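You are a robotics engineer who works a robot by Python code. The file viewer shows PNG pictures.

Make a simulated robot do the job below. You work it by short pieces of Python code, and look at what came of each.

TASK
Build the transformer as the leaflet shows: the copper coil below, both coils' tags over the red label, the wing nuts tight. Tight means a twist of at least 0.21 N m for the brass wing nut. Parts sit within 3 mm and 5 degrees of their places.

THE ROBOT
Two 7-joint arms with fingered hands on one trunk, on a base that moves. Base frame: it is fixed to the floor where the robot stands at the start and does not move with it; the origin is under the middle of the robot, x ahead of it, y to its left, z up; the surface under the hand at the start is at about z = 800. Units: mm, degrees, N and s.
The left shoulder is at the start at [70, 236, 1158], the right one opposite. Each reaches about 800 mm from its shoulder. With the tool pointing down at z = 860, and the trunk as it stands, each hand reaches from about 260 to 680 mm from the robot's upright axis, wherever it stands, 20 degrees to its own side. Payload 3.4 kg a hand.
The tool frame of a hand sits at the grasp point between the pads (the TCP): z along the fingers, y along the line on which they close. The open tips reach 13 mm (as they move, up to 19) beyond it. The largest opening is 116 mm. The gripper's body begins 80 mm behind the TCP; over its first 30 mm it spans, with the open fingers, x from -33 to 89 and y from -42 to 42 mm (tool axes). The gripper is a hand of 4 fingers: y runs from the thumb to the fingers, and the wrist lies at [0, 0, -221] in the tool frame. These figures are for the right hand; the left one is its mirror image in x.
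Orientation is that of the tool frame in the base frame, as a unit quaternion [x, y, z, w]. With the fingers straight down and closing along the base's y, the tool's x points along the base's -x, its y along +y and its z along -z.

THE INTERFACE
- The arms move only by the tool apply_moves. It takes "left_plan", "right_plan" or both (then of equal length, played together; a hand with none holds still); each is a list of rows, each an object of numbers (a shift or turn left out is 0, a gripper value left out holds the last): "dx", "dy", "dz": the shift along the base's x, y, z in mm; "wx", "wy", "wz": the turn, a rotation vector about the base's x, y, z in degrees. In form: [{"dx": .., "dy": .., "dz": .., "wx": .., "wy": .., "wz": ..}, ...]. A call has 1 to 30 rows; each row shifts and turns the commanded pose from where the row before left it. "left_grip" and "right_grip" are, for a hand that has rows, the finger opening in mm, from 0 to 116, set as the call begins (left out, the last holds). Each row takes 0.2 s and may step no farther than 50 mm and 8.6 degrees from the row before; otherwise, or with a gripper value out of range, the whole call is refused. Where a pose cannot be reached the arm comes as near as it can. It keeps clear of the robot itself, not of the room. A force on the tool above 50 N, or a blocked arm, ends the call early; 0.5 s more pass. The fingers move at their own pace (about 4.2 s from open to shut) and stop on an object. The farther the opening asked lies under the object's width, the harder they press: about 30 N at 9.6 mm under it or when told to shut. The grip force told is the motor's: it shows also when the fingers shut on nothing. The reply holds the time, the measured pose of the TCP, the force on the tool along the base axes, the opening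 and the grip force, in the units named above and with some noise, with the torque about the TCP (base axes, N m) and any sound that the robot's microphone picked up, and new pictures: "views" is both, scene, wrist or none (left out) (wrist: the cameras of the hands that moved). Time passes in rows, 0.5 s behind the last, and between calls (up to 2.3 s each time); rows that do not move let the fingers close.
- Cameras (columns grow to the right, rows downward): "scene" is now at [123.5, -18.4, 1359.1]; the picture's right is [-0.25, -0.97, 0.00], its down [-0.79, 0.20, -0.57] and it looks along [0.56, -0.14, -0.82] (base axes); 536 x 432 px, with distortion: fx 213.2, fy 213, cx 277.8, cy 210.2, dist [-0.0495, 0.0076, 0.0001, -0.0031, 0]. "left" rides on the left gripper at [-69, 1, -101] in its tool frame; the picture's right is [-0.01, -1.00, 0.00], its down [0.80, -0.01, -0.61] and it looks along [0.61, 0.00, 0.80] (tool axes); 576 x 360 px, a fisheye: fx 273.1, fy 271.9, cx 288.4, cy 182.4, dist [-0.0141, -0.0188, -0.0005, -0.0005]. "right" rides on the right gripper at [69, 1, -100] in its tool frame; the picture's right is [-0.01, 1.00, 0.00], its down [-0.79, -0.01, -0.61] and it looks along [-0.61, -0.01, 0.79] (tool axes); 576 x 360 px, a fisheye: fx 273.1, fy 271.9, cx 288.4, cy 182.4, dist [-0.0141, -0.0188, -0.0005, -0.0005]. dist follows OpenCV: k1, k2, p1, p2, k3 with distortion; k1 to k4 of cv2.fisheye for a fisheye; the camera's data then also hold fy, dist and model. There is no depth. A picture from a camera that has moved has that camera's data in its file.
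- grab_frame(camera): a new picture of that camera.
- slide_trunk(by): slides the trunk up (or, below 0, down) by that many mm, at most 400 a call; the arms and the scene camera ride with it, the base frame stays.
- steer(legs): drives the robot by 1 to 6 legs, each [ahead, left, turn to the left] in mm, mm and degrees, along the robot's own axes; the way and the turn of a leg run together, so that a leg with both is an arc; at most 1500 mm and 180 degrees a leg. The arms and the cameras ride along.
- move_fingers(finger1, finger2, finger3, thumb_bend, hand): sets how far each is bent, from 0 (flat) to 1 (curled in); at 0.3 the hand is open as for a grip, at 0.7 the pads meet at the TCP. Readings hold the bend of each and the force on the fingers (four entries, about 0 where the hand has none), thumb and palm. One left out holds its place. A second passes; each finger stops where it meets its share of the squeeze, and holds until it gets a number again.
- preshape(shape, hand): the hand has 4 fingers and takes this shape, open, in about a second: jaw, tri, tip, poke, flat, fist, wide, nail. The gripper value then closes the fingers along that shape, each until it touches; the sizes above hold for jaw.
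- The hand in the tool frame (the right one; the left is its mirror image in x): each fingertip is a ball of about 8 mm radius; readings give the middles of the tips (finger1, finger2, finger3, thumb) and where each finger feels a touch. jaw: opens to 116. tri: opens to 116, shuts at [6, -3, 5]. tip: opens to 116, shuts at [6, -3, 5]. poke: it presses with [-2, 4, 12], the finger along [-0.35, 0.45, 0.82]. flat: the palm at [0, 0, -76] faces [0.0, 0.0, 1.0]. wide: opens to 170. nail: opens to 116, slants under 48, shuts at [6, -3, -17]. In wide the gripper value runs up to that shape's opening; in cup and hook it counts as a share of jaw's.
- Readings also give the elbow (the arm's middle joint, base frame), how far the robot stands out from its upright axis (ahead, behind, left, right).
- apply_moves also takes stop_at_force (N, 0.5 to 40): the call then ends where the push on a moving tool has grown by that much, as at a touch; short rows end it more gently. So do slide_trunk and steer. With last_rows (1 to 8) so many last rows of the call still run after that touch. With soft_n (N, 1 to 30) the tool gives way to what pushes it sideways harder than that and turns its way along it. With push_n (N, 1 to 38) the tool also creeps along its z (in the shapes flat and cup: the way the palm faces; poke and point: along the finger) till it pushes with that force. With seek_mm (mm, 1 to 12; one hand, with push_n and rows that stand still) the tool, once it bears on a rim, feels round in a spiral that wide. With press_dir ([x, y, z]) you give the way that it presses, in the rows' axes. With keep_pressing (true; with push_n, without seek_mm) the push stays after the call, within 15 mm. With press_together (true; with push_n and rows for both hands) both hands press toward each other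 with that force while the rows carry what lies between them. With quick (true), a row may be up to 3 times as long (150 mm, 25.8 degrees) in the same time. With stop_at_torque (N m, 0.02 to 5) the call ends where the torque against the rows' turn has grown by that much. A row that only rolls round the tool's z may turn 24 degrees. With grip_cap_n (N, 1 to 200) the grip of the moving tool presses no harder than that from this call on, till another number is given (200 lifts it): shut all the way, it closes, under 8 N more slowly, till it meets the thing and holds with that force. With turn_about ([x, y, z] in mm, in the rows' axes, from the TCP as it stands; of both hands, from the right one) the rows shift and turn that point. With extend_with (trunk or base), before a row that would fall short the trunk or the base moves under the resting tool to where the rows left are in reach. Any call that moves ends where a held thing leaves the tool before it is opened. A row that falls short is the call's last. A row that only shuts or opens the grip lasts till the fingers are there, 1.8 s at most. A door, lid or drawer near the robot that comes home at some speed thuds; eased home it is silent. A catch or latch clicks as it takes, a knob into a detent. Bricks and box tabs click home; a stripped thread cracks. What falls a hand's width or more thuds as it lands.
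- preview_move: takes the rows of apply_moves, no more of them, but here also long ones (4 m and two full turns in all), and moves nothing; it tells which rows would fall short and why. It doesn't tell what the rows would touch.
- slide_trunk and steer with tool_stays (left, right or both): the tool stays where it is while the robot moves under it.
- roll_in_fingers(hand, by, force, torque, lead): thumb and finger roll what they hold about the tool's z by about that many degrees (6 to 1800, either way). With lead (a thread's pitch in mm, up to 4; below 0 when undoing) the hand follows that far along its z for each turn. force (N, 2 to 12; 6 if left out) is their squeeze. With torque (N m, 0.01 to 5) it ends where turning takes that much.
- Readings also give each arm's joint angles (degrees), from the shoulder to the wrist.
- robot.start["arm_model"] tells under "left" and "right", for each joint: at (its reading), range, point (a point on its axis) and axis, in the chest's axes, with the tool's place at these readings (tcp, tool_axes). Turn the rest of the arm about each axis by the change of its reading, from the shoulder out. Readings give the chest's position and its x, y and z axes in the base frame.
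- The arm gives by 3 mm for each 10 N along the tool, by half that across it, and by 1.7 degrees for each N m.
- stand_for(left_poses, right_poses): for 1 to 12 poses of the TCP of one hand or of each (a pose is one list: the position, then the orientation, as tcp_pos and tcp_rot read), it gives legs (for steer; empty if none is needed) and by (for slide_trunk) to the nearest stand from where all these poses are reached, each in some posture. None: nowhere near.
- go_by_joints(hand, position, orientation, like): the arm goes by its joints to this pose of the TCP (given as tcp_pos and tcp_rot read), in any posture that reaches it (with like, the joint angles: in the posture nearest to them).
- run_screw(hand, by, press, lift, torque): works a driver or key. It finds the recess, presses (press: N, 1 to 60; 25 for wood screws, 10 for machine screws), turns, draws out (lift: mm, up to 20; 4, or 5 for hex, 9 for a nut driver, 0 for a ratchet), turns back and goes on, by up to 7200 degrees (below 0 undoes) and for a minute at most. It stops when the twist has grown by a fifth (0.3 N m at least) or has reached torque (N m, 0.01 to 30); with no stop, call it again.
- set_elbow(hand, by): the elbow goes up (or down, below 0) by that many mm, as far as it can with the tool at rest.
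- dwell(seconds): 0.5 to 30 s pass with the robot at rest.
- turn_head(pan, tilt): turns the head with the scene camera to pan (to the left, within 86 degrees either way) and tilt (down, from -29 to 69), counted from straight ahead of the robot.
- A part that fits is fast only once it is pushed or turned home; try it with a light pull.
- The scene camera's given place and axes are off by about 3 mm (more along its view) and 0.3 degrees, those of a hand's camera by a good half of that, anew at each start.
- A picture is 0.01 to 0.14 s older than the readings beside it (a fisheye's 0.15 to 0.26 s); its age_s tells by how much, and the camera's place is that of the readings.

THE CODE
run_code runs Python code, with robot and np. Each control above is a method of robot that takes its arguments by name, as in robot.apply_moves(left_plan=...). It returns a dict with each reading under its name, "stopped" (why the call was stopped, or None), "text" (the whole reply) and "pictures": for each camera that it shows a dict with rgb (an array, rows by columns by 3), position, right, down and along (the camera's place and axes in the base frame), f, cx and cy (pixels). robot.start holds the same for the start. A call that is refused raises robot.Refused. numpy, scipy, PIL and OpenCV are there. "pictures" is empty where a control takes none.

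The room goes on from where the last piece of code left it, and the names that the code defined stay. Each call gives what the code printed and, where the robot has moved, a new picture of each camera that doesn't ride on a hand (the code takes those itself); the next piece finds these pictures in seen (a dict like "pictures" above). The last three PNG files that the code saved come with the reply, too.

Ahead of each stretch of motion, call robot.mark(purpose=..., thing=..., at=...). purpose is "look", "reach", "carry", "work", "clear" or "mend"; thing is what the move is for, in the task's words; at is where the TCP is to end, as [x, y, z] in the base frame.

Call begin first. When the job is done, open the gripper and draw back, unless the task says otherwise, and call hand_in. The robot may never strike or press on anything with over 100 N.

Request:
begin()

```text
The code runs in /workdir/runs/start0.
clock: 0.0
left_tcp_pos: [393.6, 116.0, 1123.3]
left_tcp_rot: [-0.001, 1.0, 0.0, -0.001]
left_force: [-0.2, 0.3, -0.5]
left_torque: [0.02, 0.0, 0.02]
left_gripper_width: 115.9
left_grasp_force: 0.0
left_shape: jaw
left_bend: [0.3, 0.3, 0.3, 0.3]
left_finger forces: [0.1, 0.0, 0.1, 0.1, 0.0, 0.0]
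left_fingertips: [[-18.3, 65.9, 4.8], [19.0, 65.9, 5.1], [18.7, -66.3, 5.3], [-18.9, -66.0, 5.2]]
left_joint angles: [103.4, 37.1, -70.7, 106.9, -70.6, 112.3, -14.4]
left_elbow: [297.0, 375.9, 1219.6]
right_tcp_pos: [453.9, -341.2, 1124.5]
right_tcp_rot: [0.0, 1.0, 0.001, -0.001]
right_force: [-0.1, 0.3, 0.9]
right_torque: [0.0, 0.01, -0.04]
right_gripper_width: 115.9
right_grasp_force: 0.1
right_shape: jaw
right_bend: [0.3, 0.3, 0.3, 0.3]
right_finger forces: [0.1, 0.0, 0.1, 0.0, 0.1, 0.0]
right_fingertips: [[19.0, 66.5, 4.7], [-19.1, 65.7, 5.0], [-19.0, -66.2, 5.1], [18.5, -66.0, 4.6]]
right_joint angles: [-13.4, 146.6, 10.8, 93.1, -35.3, 80.1, 100.8]
right_elbow: [153.2, -382.3, 1374.3]
trunk travel left (down, up): [-665.0, 275.0]
robot x, y, heading: [0.2, -0.2, -0.0]
stands out: [497.0, 263.0, 448.0, 452.0]
chest position: [2.1, -0.2, 1158.9]
chest axes: [[1.0, 0.0, -0.0025], [0.0, 1.0, 0.0005], [0.0025, -0.0005, 1.0]]
head pan, tilt: [-14.2, 54.8]
at 0 s; pictures: scene
```

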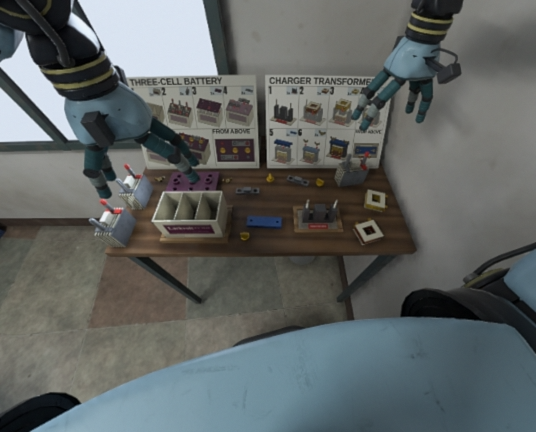

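```python
import numpy as np, cv2
from PIL import Image
print(robot.start.keys())
print(robot.start['pictures'].keys())
p=robot.start['pictures']['scene']
print({k:(v if k!='rgb' else v.shape) for k,v in p.items()})
def save(p,name,box=None,s=2):
    a=p['rgb'] if isinstance(p,dict) else p
    if box: a=a[box[1]:box[3],box[0]:box[2]]
    a=cv2.resize(np.ascontiguousarray(a),None,fx=s,fy=s,interpolation=cv2.INTER_CUBIC)
    Image.fromarray(a).save(name)
save(p,'a.png',(80,60,430,270),4)
L=robot.grab_frame(camera='left'); R=robot.grab_frame(camera='right')
print(L.keys())
save(L['pictures']['left'],'l.png'); save(R['pictures']['right'],'r.png')
print({k:(v if k!='rgb' else v.shape) for k,v in R['pictures']['right'].items()})
print(robot.start['arm_model'])
```

```text
dict_keys(['stopped', 'text', 'clock', 'left_tcp_pos', 'left_tcp_rot', 'left_force', 'left_torque', 'left_gripper_width', 'left_grasp_force', 'left_shape', 'left_bend', 'left_finger forces', 'left_fingertips', 'left_joint angles', 'left_elbow', 'right_tcp_pos', 'right_tcp_rot', 'right_force', 'right_torque', 'right_gripper_width', 'right_grasp_force', 'right_shape', 'right_bend', 'right_finger forces', 'right_fingertips', 'right_joint angles', 'right_elbow', 'trunk travel left (down, up)', 'robot x, y, heading', 'stands out', 'chest position', 'chest axes', 'head pan, tilt', 'pictures', 'arm_model'])
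dict_keys(['scene', 'right', 'left'])
{'position': array([ 123.5,  -18.4, 1359.1]), 'right': array([-2.456e-01, -9.694e-01,  1.000e-04]), 'down': array([-0.7937,  0.201 , -0.5742]), 'along': array([ 0.5566, -0.1411, -0.8187]), 'f': 213.2, 'cx': 277.8, 'cy': 210.2, 'fy': 213.0, 'dist': array([-0.0495,  0.0076,  0.0001, -0.0031,  0.    ]), 'model': 'radial', 'age_s': 0.037, 'rgb': (432, 536, 3)}
dict_keys(['stopped', 'text', 'taken', 'pictures'])
{'position': array([ 385.5, -341.2, 1224.8]), 'right': array([0.008 , 1.    , 0.0017]), 'down': array([ 0.795 , -0.0074,  0.6066]), 'along': array([ 0.6065, -0.0035, -0.7951]), 'f': 273.1, 'cx': 288.4, 'cy': 182.4, 'fy': 271.9, 'dist': array([-0.0141, -0.0188, -0.0005, -0.0005]), 'model': 'fisheye', 'age_s': 0.202, 'rgb': (360, 576, 3)}
{'left': {'at': [103.4, 37.1, -70.71, 106.93, -70.6, 112.3, -14.42], 'range': [[-66.0, 170.0], [-23.0, 147.0], [-147.0, 147.0], [2.0, 144.0], [-164.0, 164.0], [-115.0, 115.0], [-172.0, 172.0]], 'point': [[67.1, 169.8, 0.2], [67.1, 236.7, 0.1], [130.7, 286.2, 15.4], [292.8, 380.1, 64.2], [340.4, 303.4, 110.1], [387.8, 118.5, 188.7], [388.1, 118.5, 133.7]], 'axis': [[0.0, -1.0, 0.0005], [-0.2341, 0.0005, 0.9722], [-0.7754, -0.6033, -0.1864], [0.4147, -0.2638, -0.8709], [-0.2299, 0.8956, -0.3808], [0.9682, 0.2501, 0.0038], [-0.004, 0.0005, 1.0]], 'slides': [False, False, False, False, False, False, False], 'tcp': [388.7, 118.4, -32.8], 'tool_axes': [[-1.0, -0.0011, -0.004], [-0.0011, 1.0, -0.0005], [0.004, -0.0005, -1.0]]}, 'right': {'at': [-13.4, 146.56, 10.8, 93.06, -35.32, 80.11, 100.84], 'range': [[-66.0, 170.0], [-23.0, 147.0], [-147.0, 147.0], [2.0, 144.0], [-164.0, 164.0], [-115.0, 115.0], [-172.0, 172.0]], 'point': [[67.1, -168.6, 0.3], [67.1, -235.5, 0.4], [82.8, -280.7, 67.0], [147.5, -381.6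, 219.0], [248.5, -379.1, 225.8], [448.3, -340.9, 191.1], [448.6, -340.9, 136.1]], 'axis': [[0.0, -1.0, 0.0005], [-0.9734, 0.0001, 0.2293], [0.1914, -0.5506, 0.8125], [-0.0583, 0.82, 0.5694], [0.9682, 0.1855, -0.1679], [-0.1883, 0.9821, -0.0007], [0.0039, 0.0, -1.0]], 'slides': [False, False, False, False, False, False, False], 'tcp': [449.2, -340.9, -30.3], 'tool_axes': [[-1.0, -0.0003, -0.0039], [-0.0003, 1.0, 0.0], [0.0039, 0.0, -1.0]]}}
at 0 s; pictures: a.png, l.png, r.png
```

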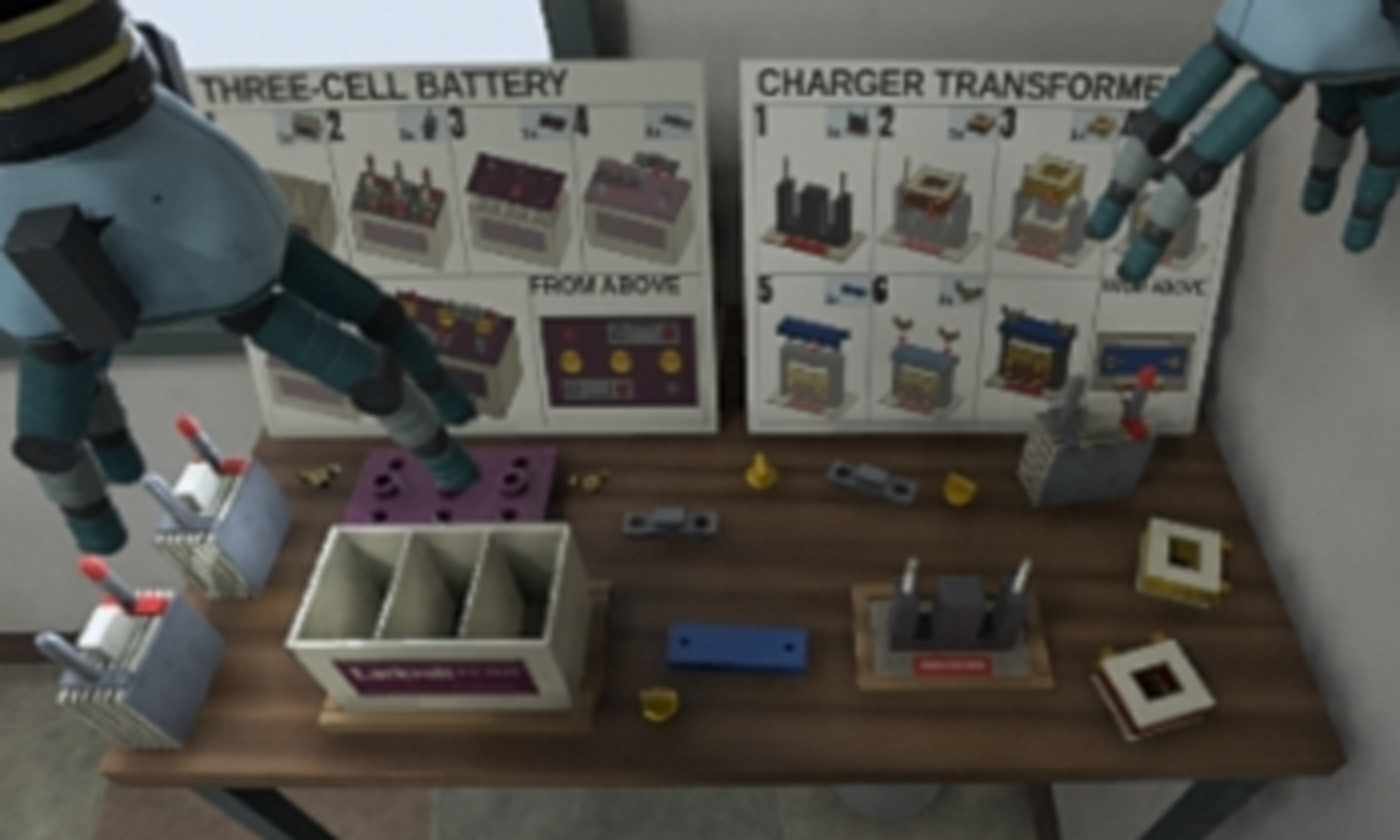

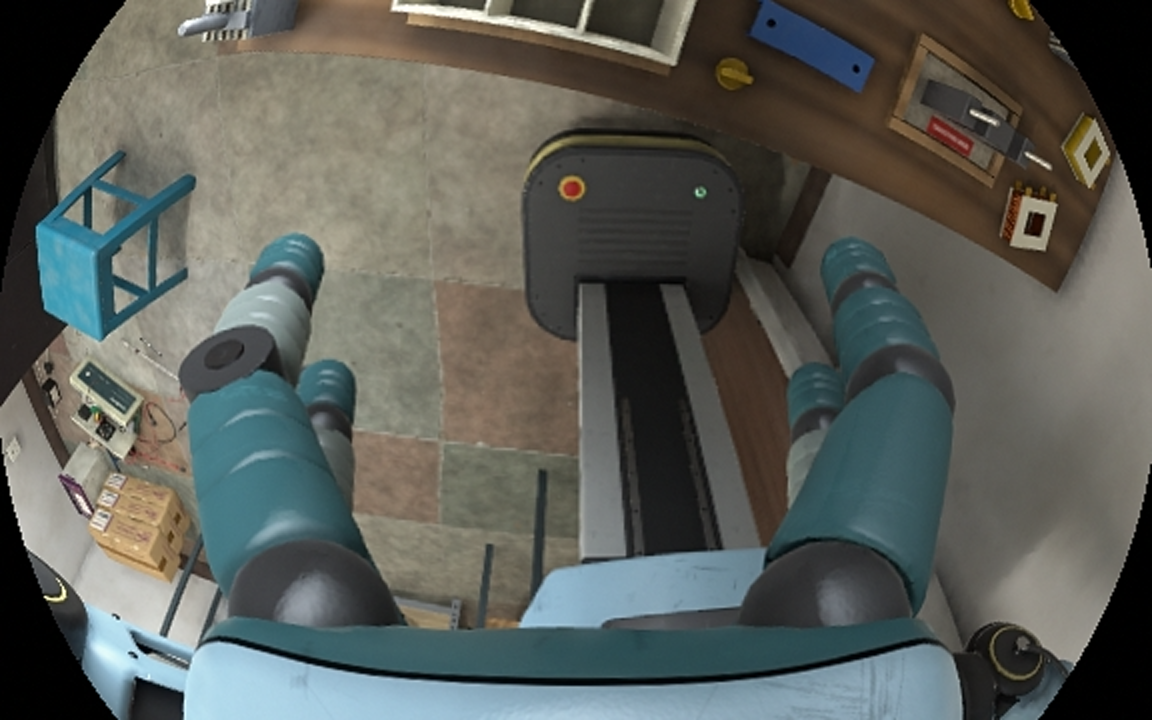

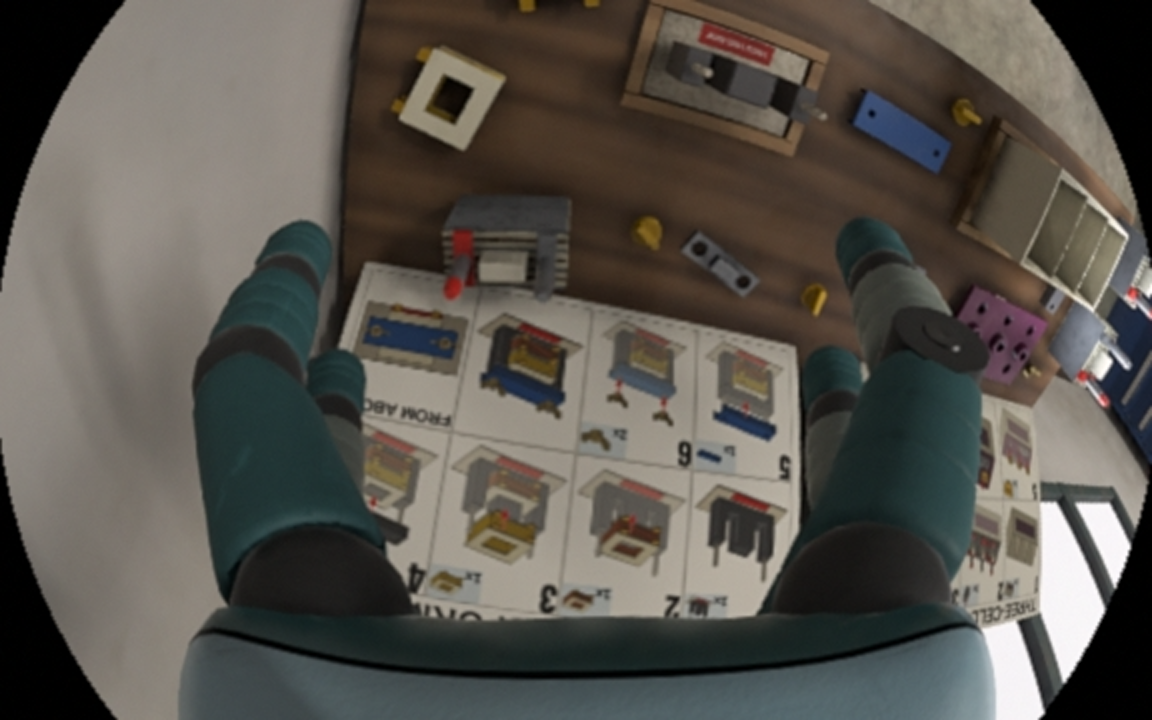

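```python
from scipy.spatial.transform import Rotation as Rot
def K(p): return np.array([[p['f'],0,p['cx']],[0,p.get('fy',p['f']),p['cy']],[0,0,1.]])
def Rm(p): return np.stack([p['right'],p['down'],p['along']],1).astype(float)
def rays(p,uv):
    uv=np.array(uv,float).reshape(-1,1,2)
    if p['model']=='fisheye':
        d=np.array(p['dist']); x=(uv[:,0,0]-p['cx'])/p['f']; y=(uv[:,0,1]-p['cy'])/p['fy']
        r=np.hypot(x,y); th=r.copy()
        for _ in range(30):
            t2=th*th; f=th*(1+d[0]*t2+d[1]*t2**2+d[2]*t2**3+d[3]*t2**4)-r
            th-=f/(1+3*d[0]*t2+5*d[1]*t2**2+7*d[2]*t2**3+9*d[3]*t2**4)
        s=np.sin(th)/np.maximum(r,1e-9)
        v=np.stack([x*s,y*s,np.cos(th)],1)
    else:
        n=cv2.undistortPointsIter(uv,K(p),np.array(p['dist']),None,None,(3,50,1e-9)).reshape(-1,2)
        v=np.c_[n,np.ones(len(n))]
    v=v@Rm(p).T
    return v/np.linalg.norm(v,axis=1,keepdims=True)
def onz(p,uv,z):
    v=rays(p,uv); o=np.array(p['position'],float)
    return o+v*((z-o[2])/v[:,2])[:,None]
def proj(p,P):
    P=np.array(P,float).reshape(-1,3); c=(P-p['position'])@Rm(p); d=np.array(p['dist'])
    if p['model']=='fisheye':
        r=np.hypot(c[:,0],c[:,1]); th=np.arctan2(r,c[:,2]); t2=th*th
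        td=th*(1+d[0]*t2+d[1]*t2**2+d[2]*t2**3+d[3]*t2**4); s=td/np.maximum(r,1e-9)
        x=c[:,0]*s;y=c[:,1]*s
        x[th>1.45]=99
    else:
        x=c[:,0]/c[:,2];y=c[:,1]/c[:,2];r2=x*x+y*y
        k=1+d[0]*r2+d[1]*r2**2+d[4]*r2**3
        x,y=x*k+2*d[2]*x*y+d[3]*(r2+2*x*x), y*k+d[2]*(r2+2*y*y)+2*d[3]*x*y
        x[c[:,2]<=0]=99
    return np.stack([x*p['f']+p['cx'],y*p['fy']+p['cy']],1)
def tri(obs):
    A=np.zeros((3,3));b=np.zeros(3);L=[]
    for p,uv in obs:
        v=rays(p,uv)[0];M=np.eye(3)-np.outer(v,v);A+=M;b+=M@p['position'];L.append((M,p['position']))
    X=np.linalg.solve(A,b)
    return X,[round(float(np.linalg.norm(M@(X-o))),2) for M,o in L]
def plane_view(p,o,u,v,w,h,s):
    # o top-left, u right, v down (unit), w,h mm, s px/mm
    U,V=np.meshgrid(np.arange(int(w*s))/s,np.arange(int(h*s))/s)
    P=np.array(o,float)+U[...,None]*np.array(u,float)+V[...,None]*np.array(v,float)
    m=proj(p,P.reshape(-1,3)).reshape(U.shape+(2,)).astype(np.float32)
    return cv2.remap(p['rgb'],m[...,0],m[...,1],cv2.INTER_CUBIC)
def avg(cam,n=8):
    ps=[robot.grab_frame(camera=cam)['pictures'][cam] for _ in range(n)]
    p=dict(ps[-1]); p['rgb']=np.clip(np.mean([q['rgb'].astype(float) for q in ps],0)+.5,0,255).astype(np.uint8)
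    for k in ['position','right','down','along']: p[k]=np.mean([q[k] for q in ps],0)
    return p
def look(p,target,fov=20,n=900,up=(0,0,1),asp=1.0):
    a=np.array(target,float)-p['position'];a/=np.linalg.norm(a)
    r=np.cross(a,up);r/=np.linalg.norm(r);d=np.cross(a,r)
    f=n/2/np.tan(np.radians(fov/2)); h=int(n*asp)
    U,V=np.meshgrid((np.arange(n)-n/2)/f,(np.arange(h)-h/2)/f)
    P=p['position']+100*(a+U[...,None]*r+V[...,None]*d)
    m=proj(p,P.reshape(-1,3)).reshape(U.shape+(2,)).astype(np.float32)
    return dict(rgb=cv2.remap(p['rgb'],m[...,0],m[...,1],cv2.INTER_CUBIC),position=p['position'],right=r,down=d,along=a,f=f,fy=f,cx=n/2,cy=h/2,dist=np.zeros(5),model='radial')
S0=avg('scene');R0=avg('right');L0=avg('left')
print(robot.grab_frame(camera='scene')['text'])
def sp(x,y): return (80+(x+.5)/4-.5,60+(y+.5)/4-.5)
for n,uv in dict(tabFL=(105,762),tabFR=(1343,755),leafBL=(750,433),leafBR=(1195,433),coilY=(1180,575),coilC=(1155,700),base=(953,640),blue=(737,650),nut1=(320,476),nut2=(588,481)).items():
    print(n,onz(S0,sp(*uv),800).round())
c=onz(S0,sp(970,433),800)[0]+[0,0,100]
save(look(R0,c,65,1400,asp=.7),'a.png',s=1)
save(look(S0,c,35,1400,asp=.7),'b.png',s=1)
Image.fromarray(plane_view(S0,[750,450,800],[0,-1,0],[-1,0,0],1000,650,1.4)).save('c.png')
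```

```text
taken
tabFL [[489. 402. 800.]]
tabFR [[ 273. -471.  800.]]
leafBL [[ 700. -124.  800.]]
leafBR [[ 600. -533.  800.]]
coilY [[ 451. -434.  800.]]
coilC [[ 350. -356.  800.]]
base [[ 438. -227.  800.]]
blue [[471. -62. 800.]]
nut1 [[744. 265. 800.]]
nut2 [[677.  30. 800.]]
at 0 s; pictures: a.png, b.png, c.png
```

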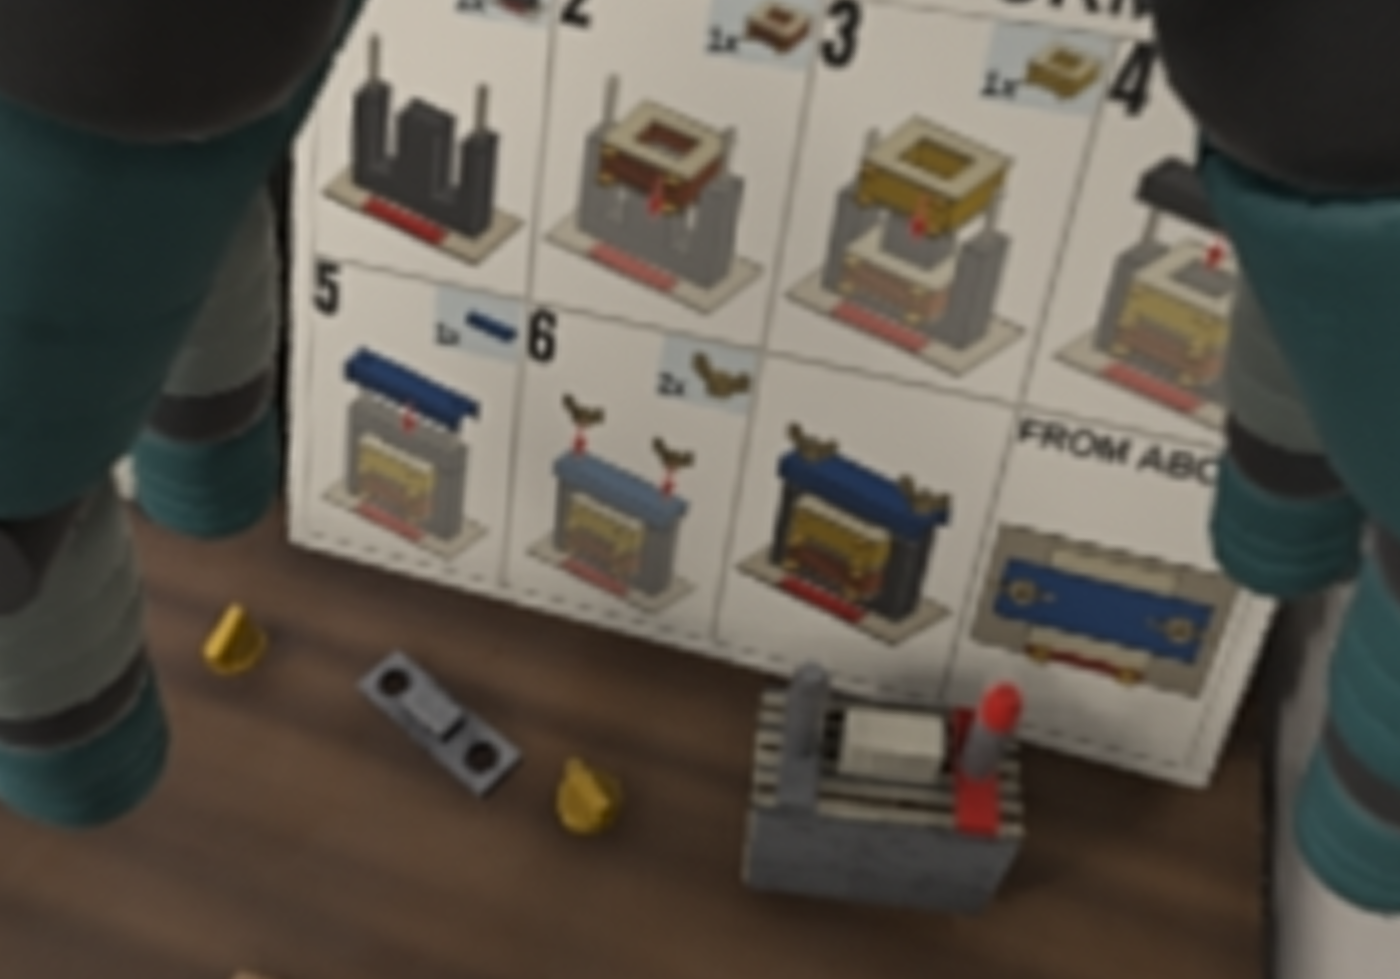

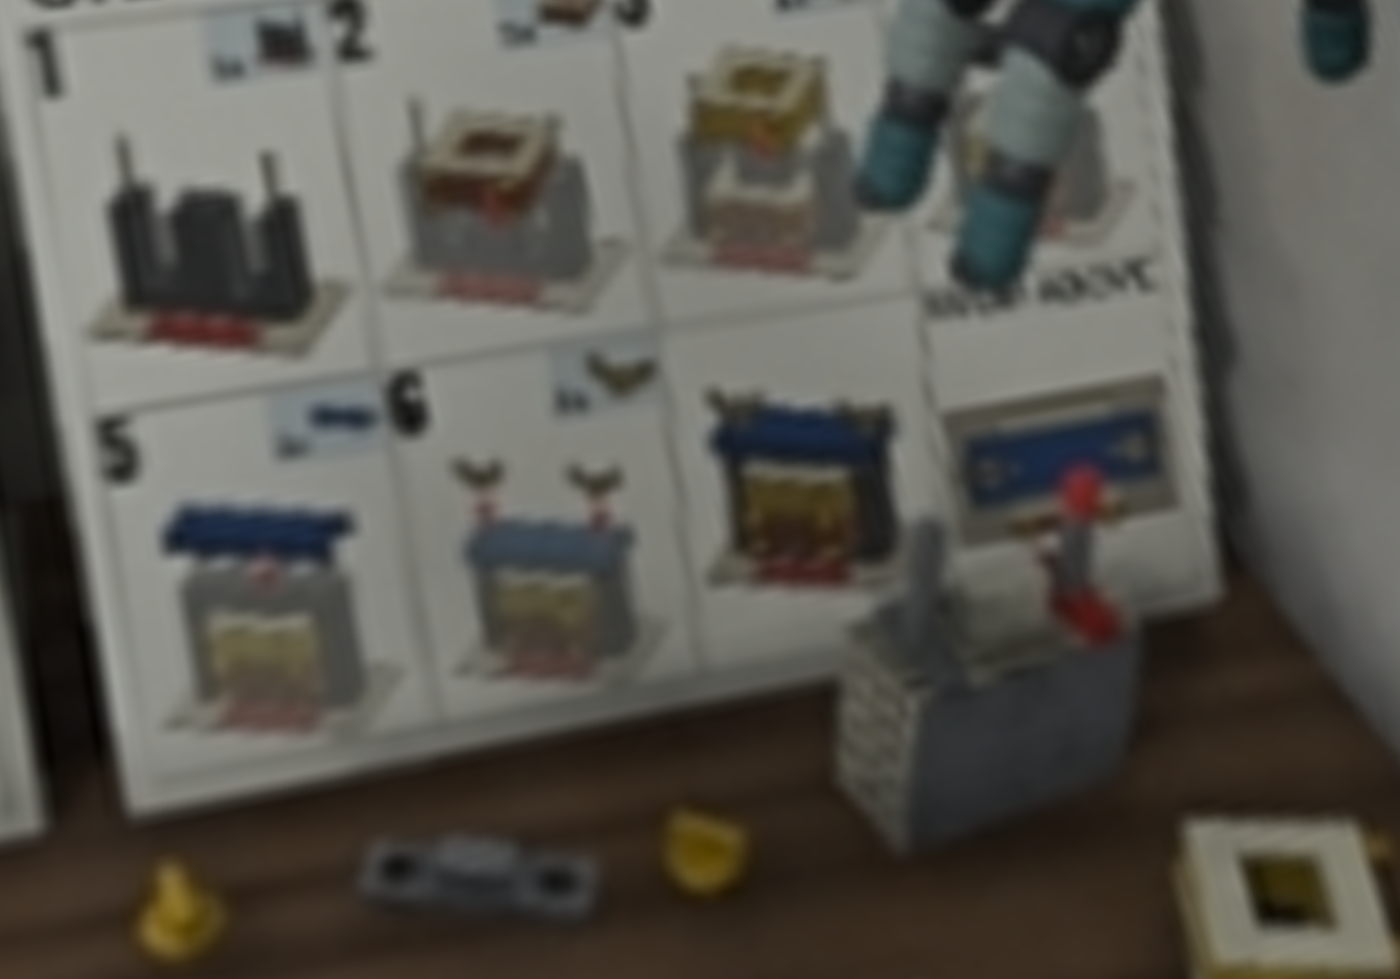

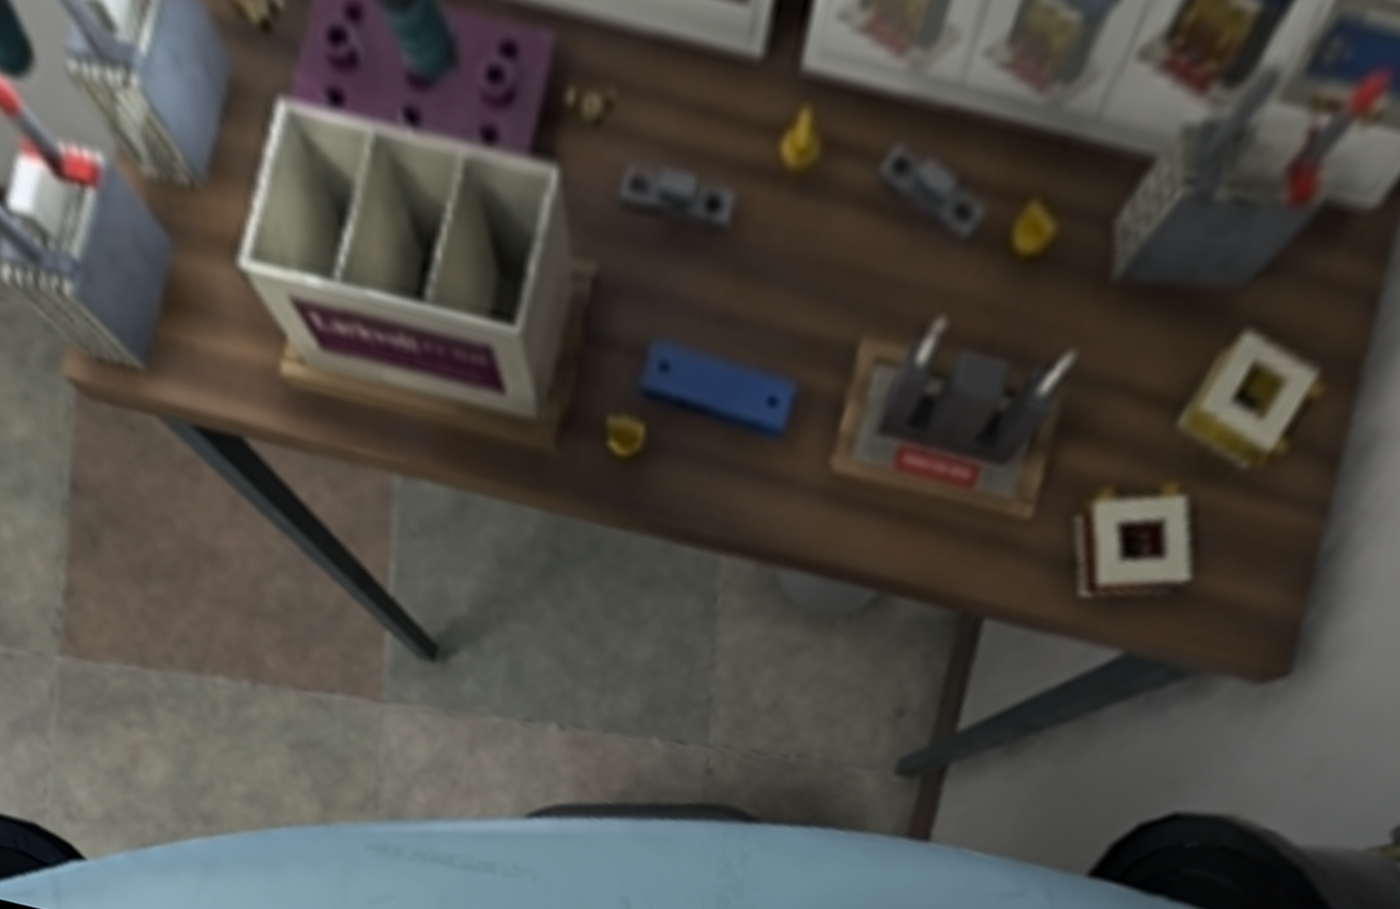

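```python
save(look(R0,[650,170,820],35,1400,asp=.7),'a.png',s=1)
save(look(L0,[430,-200,820],45,1400,asp=.7),'b.png',s=1)
save(look(R0,[430,-260,820],65,1400,asp=.7,up=(1,0,0)),'c.png',s=1)
```

```text
at 0 s; pictures: a.png, b.png, c.png
```

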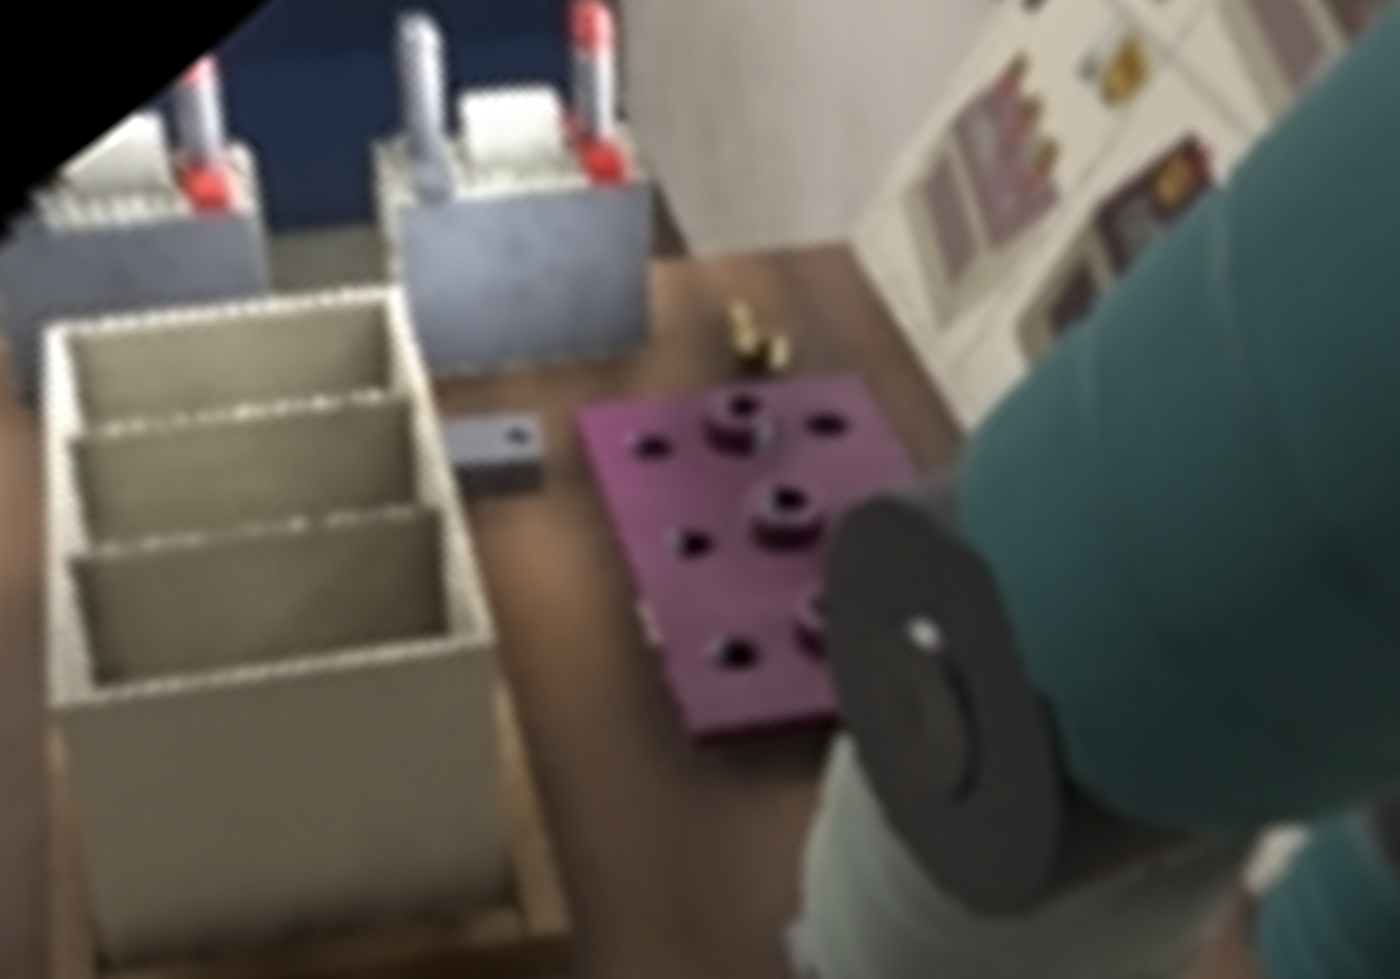

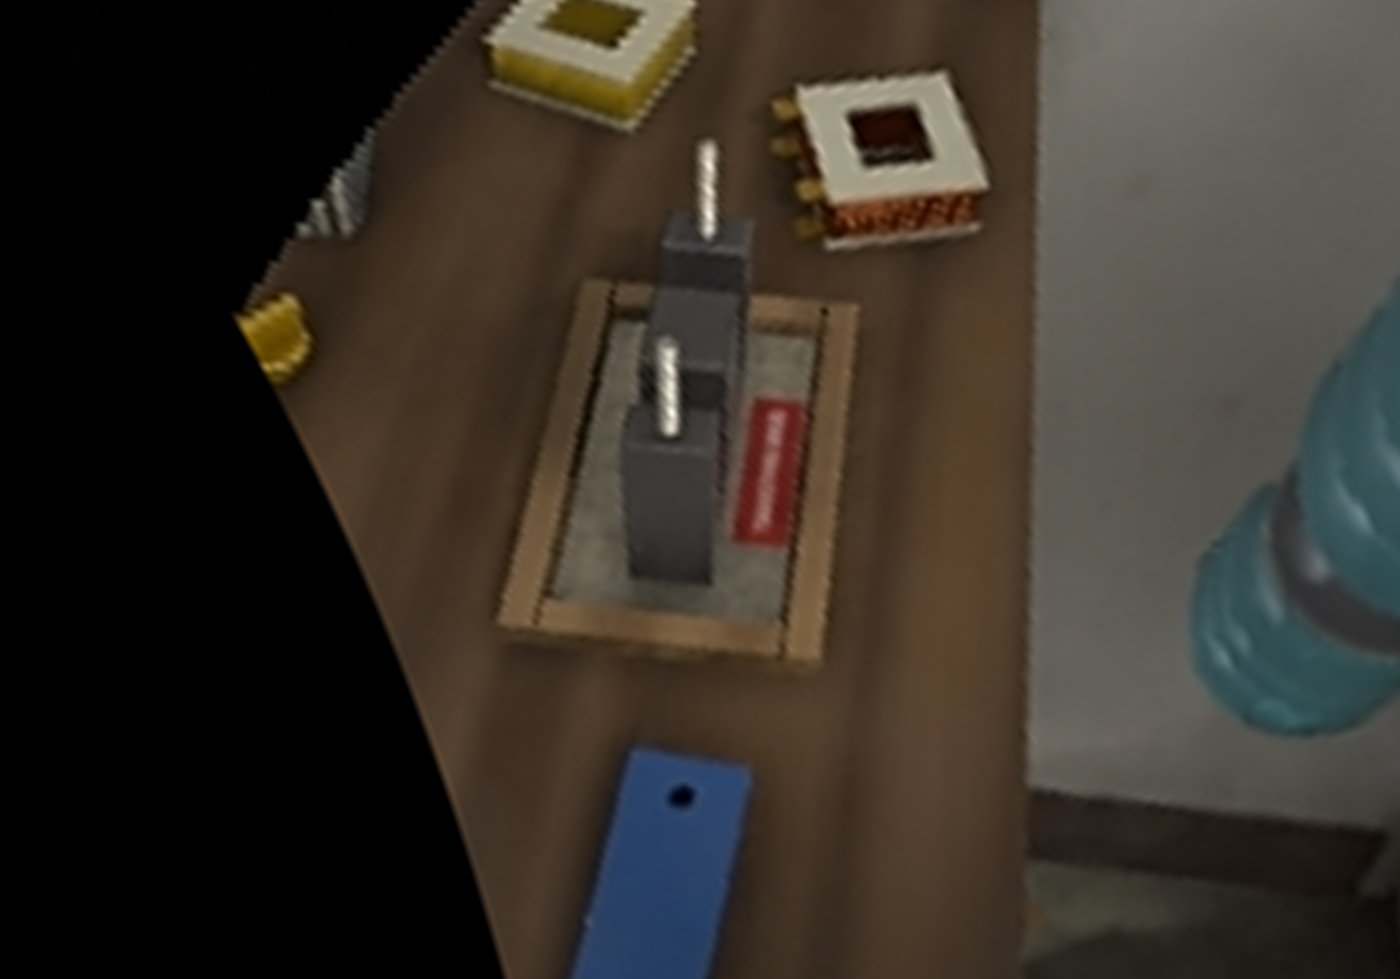

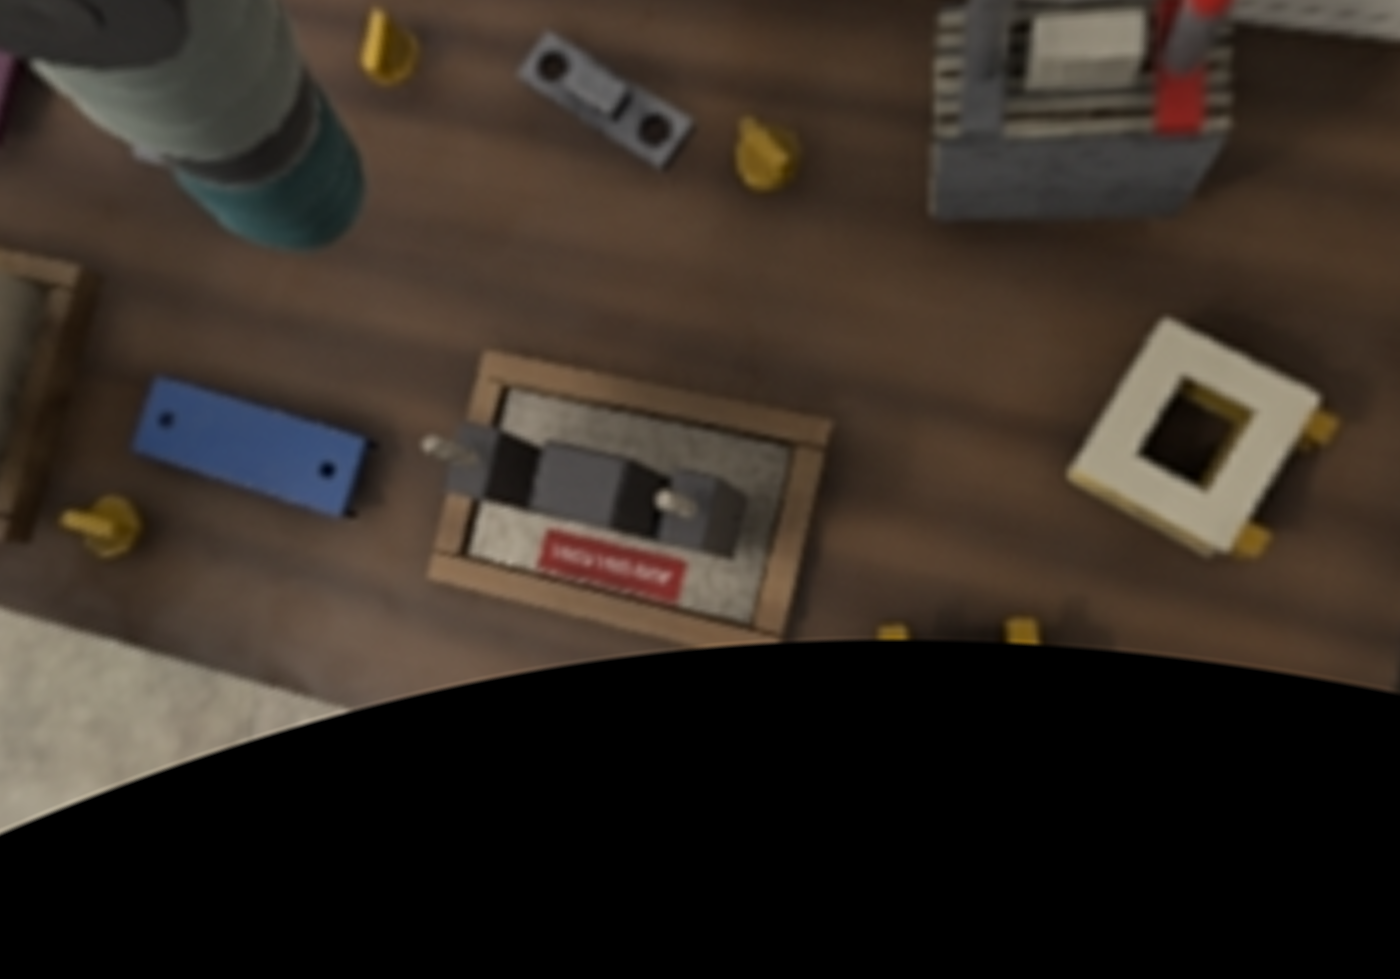

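```python
A_=look(R0,[650,170,820],35,1400,asp=.7)
B=look(L0,[430,-200,820],45,1400,asp=.7);C=look(R0,[430,-260,820],65,1400,asp=.7,up=(1,0,0))
np.set_printoptions(precision=2,suppress=True,linewidth=160)
for n,b,c in [('fBL',(498,624),(484,351)),('fFL',(822,661),(428,576)),('fBR',(582,280),(833,422)),('studL',(667,343),(430,443)),('studR',(708,145),(665,498)),('sbL',(670,432),(470,458)),('sbR',(709,236),(686,508)),('bluehole',(681,796),(327,469)),('blueBR',(634,745),(368,437)),('blueFR',(751,767),(341,516)),('ycoil',(630,80),(1067,475)),('ycoil2',(487,40),(1167,316))]:
    print(n,*tri([(B,b),(C,c)]))
D=look(S0,[420,-300,830],36,1400,asp=.7,up=(1,0,0))
save(D,'a.png',s=1)
print('yoke',onz(A_,[(540,412),(545,452),(517,436),(455,460)],815))
print('nut1',tri([(A_,(755,355)),(S0,sp(320,478))]))
```

```text
fBL [ 492.51 -166.23  805.77] [1.43, 1.43]
fFL [ 399.16 -143.9   805.45] [0.71, 0.71]
fBR [ 458.57 -309.45  804.5 ] [1.8, 1.8]
studL [ 439.14 -187.46  899.12] [0.92, 0.92]
studR [ 419.88 -265.15  899.33] [0.99, 0.99]
sbL [ 438.96 -186.26  864.21] [0.9, 0.9]
sbR [ 419.76 -264.16  864.14] [0.79, 0.79]
bluehole [ 444.15 -100.72  811.79] [1.36, 1.36]
blueBR [ 456.38 -118.3   811.2 ] [0.61, 0.61]
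blueFR [ 424.27 -107.74  811.67] [1.15, 1.15]
ycoil [ 434.06 -392.5   824.67] [2.26, 2.26]
ycoil2 [ 488.57 -428.46  820.42] [0.53, 0.53]
yoke [[626.19 241.54 815.  ]
 [617.86 218.77 815.  ]
 [613.46 231.7  815.  ]
 [589.81 228.03 815.  ]]
nut1 (array([719.98, 255.66, 810.54]), [6.89, 6.89])
at 0 s; pictures: a.png
```

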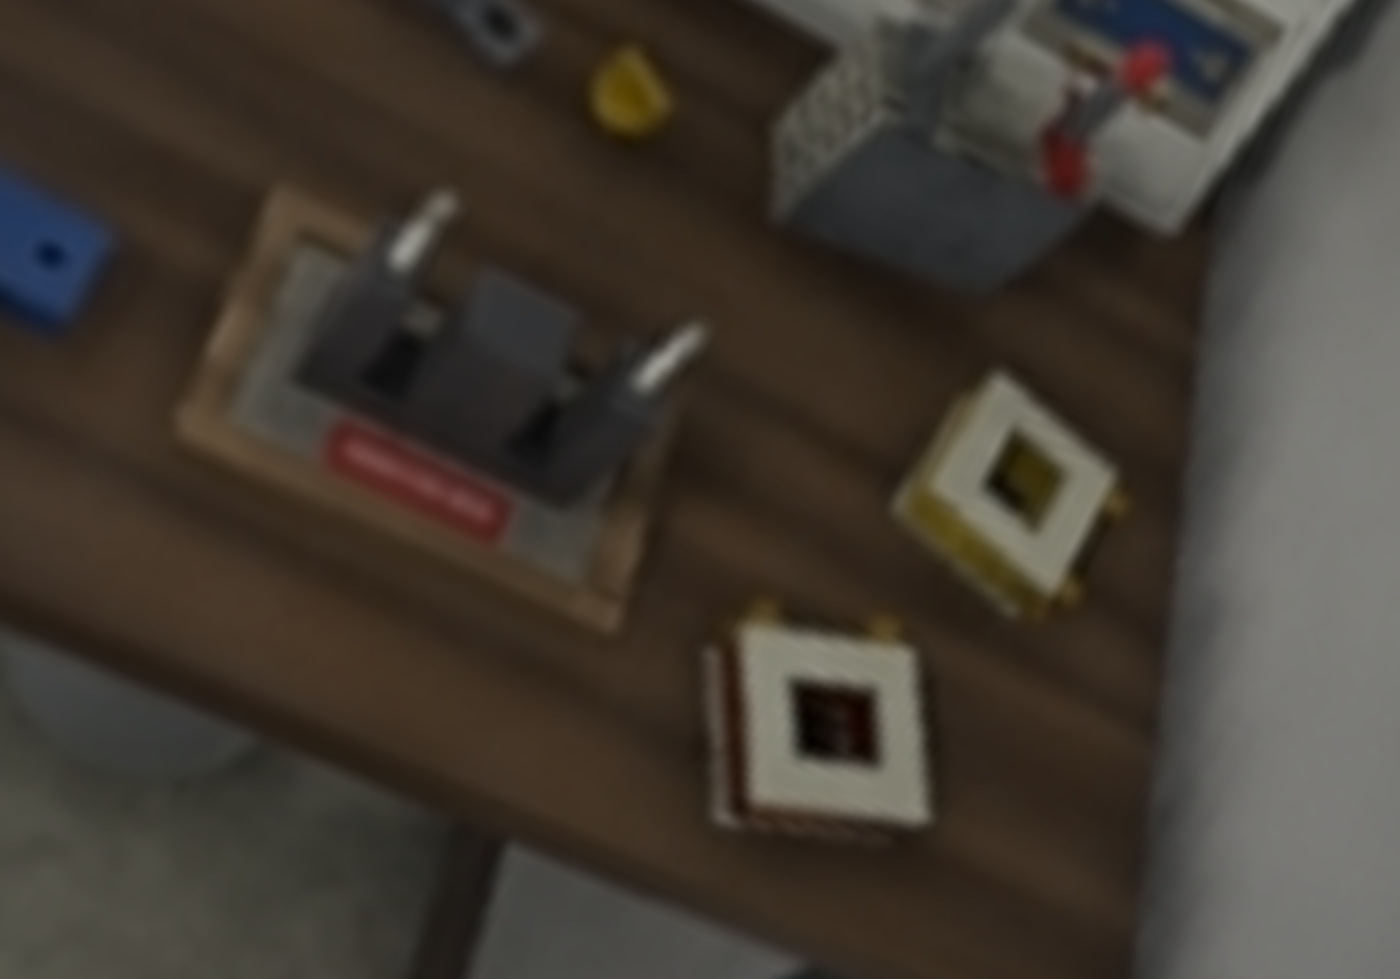

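```python
for n,o in [('cuBL',[(B,(832,196)),(D,(738,622))]),('cuBR',[(B,(796,87)),(D,(916,647))]),('cuFR',[(B,(946,72)),(D,(932,826))]),('cuFL',[(B,(989,186)),(D,(747,806))]),
 ('yA',[(C,(1067,475)),(D,(928,487)),(B,(630,80))]),('yB',[(C,(1167,316)),(D,(1000,371)),(B,(487,40))]),('yC',[(C,(1323,399)),(D,(1118,473))]),('yD',[(C,(1227,555)),(D,(1049,595))]),
 ('studL',[(B,(667,343)),(C,(430,443)),(D,(447,198))]),('studR',[(B,(708,145)),(C,(665,498)),(D,(697,330))]),
 ('redpost',[(R0,(453/2,289/2)),(D,(1146,62))]),('packFL',[(C,(930,216)),(D,(778,228))]),('packFR',[(C,(1186,217)),(D,(980,298))]),('packTR',[(C,(1230,128)),(D,(1095,205))])]:
    print(n,*tri(o))
th=np.radians(-13.9);U=np.array([np.cos(th),np.sin(th),0]);V=np.array([-np.sin(th),np.cos(th),0])
def uv_(P): P=np.array(P,float).reshape(-1,3); return np.c_[P@U,P@V,P[:,2]]
print('wall',uv_(onz(S0,[sp(1035,790),sp(1045,835)],0)), uv_(onz(L0,[(740/2,270/2),(790/2,365/2)],0)))
Image.fromarray(plane_view(L0,[700,600,0],[0,-1,0],[-1,0,0],1400,1100,0.8)).save('a.png')
save(S0,'b.png',s=2.5)
AM=robot.start['arm_model']
def fk(hand,q,st):
    m=AM[hand];T=np.eye(4);pts=[]
    for i in range(7):
        a=np.array(m['axis'][i]);a=a/np.linalg.norm(a);p=np.array(m['point'][i])
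        pts.append(T[:3,:3]@p+T[:3,3])
        Rr=Rot.from_rotvec(a*np.radians(q[i]-m['at'][i])).as_matrix();M=np.eye(4);M[:3,:3]=Rr;M[:3,3]=p-Rr@p;T=T@M
    Cc=np.array(st['chest axes']).T;c=np.array(st['chest position'])
    return Cc@(T[:3,:3]@m['tcp']+T[:3,3])+c, Cc@T[:3,:3]@np.array(m['tool_axes']).T,[Cc@p+c for p in pts]
print(fk('right',AM['right']['at'],robot.start))
def Q(psi): return (Rot.from_euler('z',psi,degrees=True)*Rot.from_quat([0,1,0,0]))
r=robot.preview_move(right_plan=[dict(dx=-108,dy=-4,dz=-220,wz=92),dict(dz=-90),dict(dz=110),dict(dx=84,dy=120,wz=164),dict(dz=-95)])
print(r)
```

```text
cuBL [ 374.01 -308.38  837.61] [0.5, 0.5]
cuBR [ 378.09 -372.17  835.29] [1.94, 1.94]
cuFR [ 321.39 -376.66  833.43] [1.43, 1.43]
cuFL [ 318.45 -313.    833.24] [0.78, 0.78]
yA [ 436.16 -388.25  829.51] [5.88, 5.37, 0.83]
yB [ 490.24 -423.31  826.26] [5.27, 6.05, 2.06]
yC [ 458.5  -468.11  834.03] [6.21, 6.21]
yD [ 407.48 -437.21  829.86] [6.16, 6.16]
studL [ 441.42 -185.55  903.11] [1.65, 4.89, 5.72]
studR [ 422.35 -262.18  903.  ] [1.31, 5.17, 5.82]
redpost [ 559.41 -419.61  921.13] [5.18, 5.18]
packFL [ 539.02 -345.2   806.73] [4.21, 4.21]
packFR [ 535.44 -435.93  803.11] [7.29, 7.29]
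packTR [ 538.19 -435.47  871.25] [5.12, 5.12]
wall [[ 685.6  -403.5     0.  ]
 [ 606.62 -407.35    0.  ]] [[ -80.44 -337.73    0.  ]
 [-328.1  -622.38    0.  ]]
(array([ 451.22, -341.08, 1127.31]), array([[-1., -0.,  0.],
       [-0.,  1.,  0.],
       [-0.,  0., -1.]]), [array([  69.2 , -168.8 , 1158.95]), array([  69.2 , -235.7 , 1159.01]), array([  85.07, -280.93, 1225.55]), array([ 150.15, -381.91, 1377.34]), array([ 251.16, -379.41, 1383.89]), array([ 450.88, -341.2 , 1348.71]), array([ 451.04, -341.17, 1293.71])])
{'stopped': None, 'text': 'every row is in reach\nright fingertips at the last pose, as now bent (base frame): [[498.0, -223.0, 826.0], [489.0, -260.0, 826.0], [361.0, -228.0, 826.0], [370.0, -191.0, 826.0]]', 'every row is in reach': '', 'right fingertips at the last pose, as now bent (base frame)': [[498.0, -223.0, 826.0], [489.0, -260.0, 826.0], [361.0, -228.0, 826.0], [370.0, -191.0, 826.0]], 'pictures': {}}
at 0 s; pictures: scene, a.png, b.png
```

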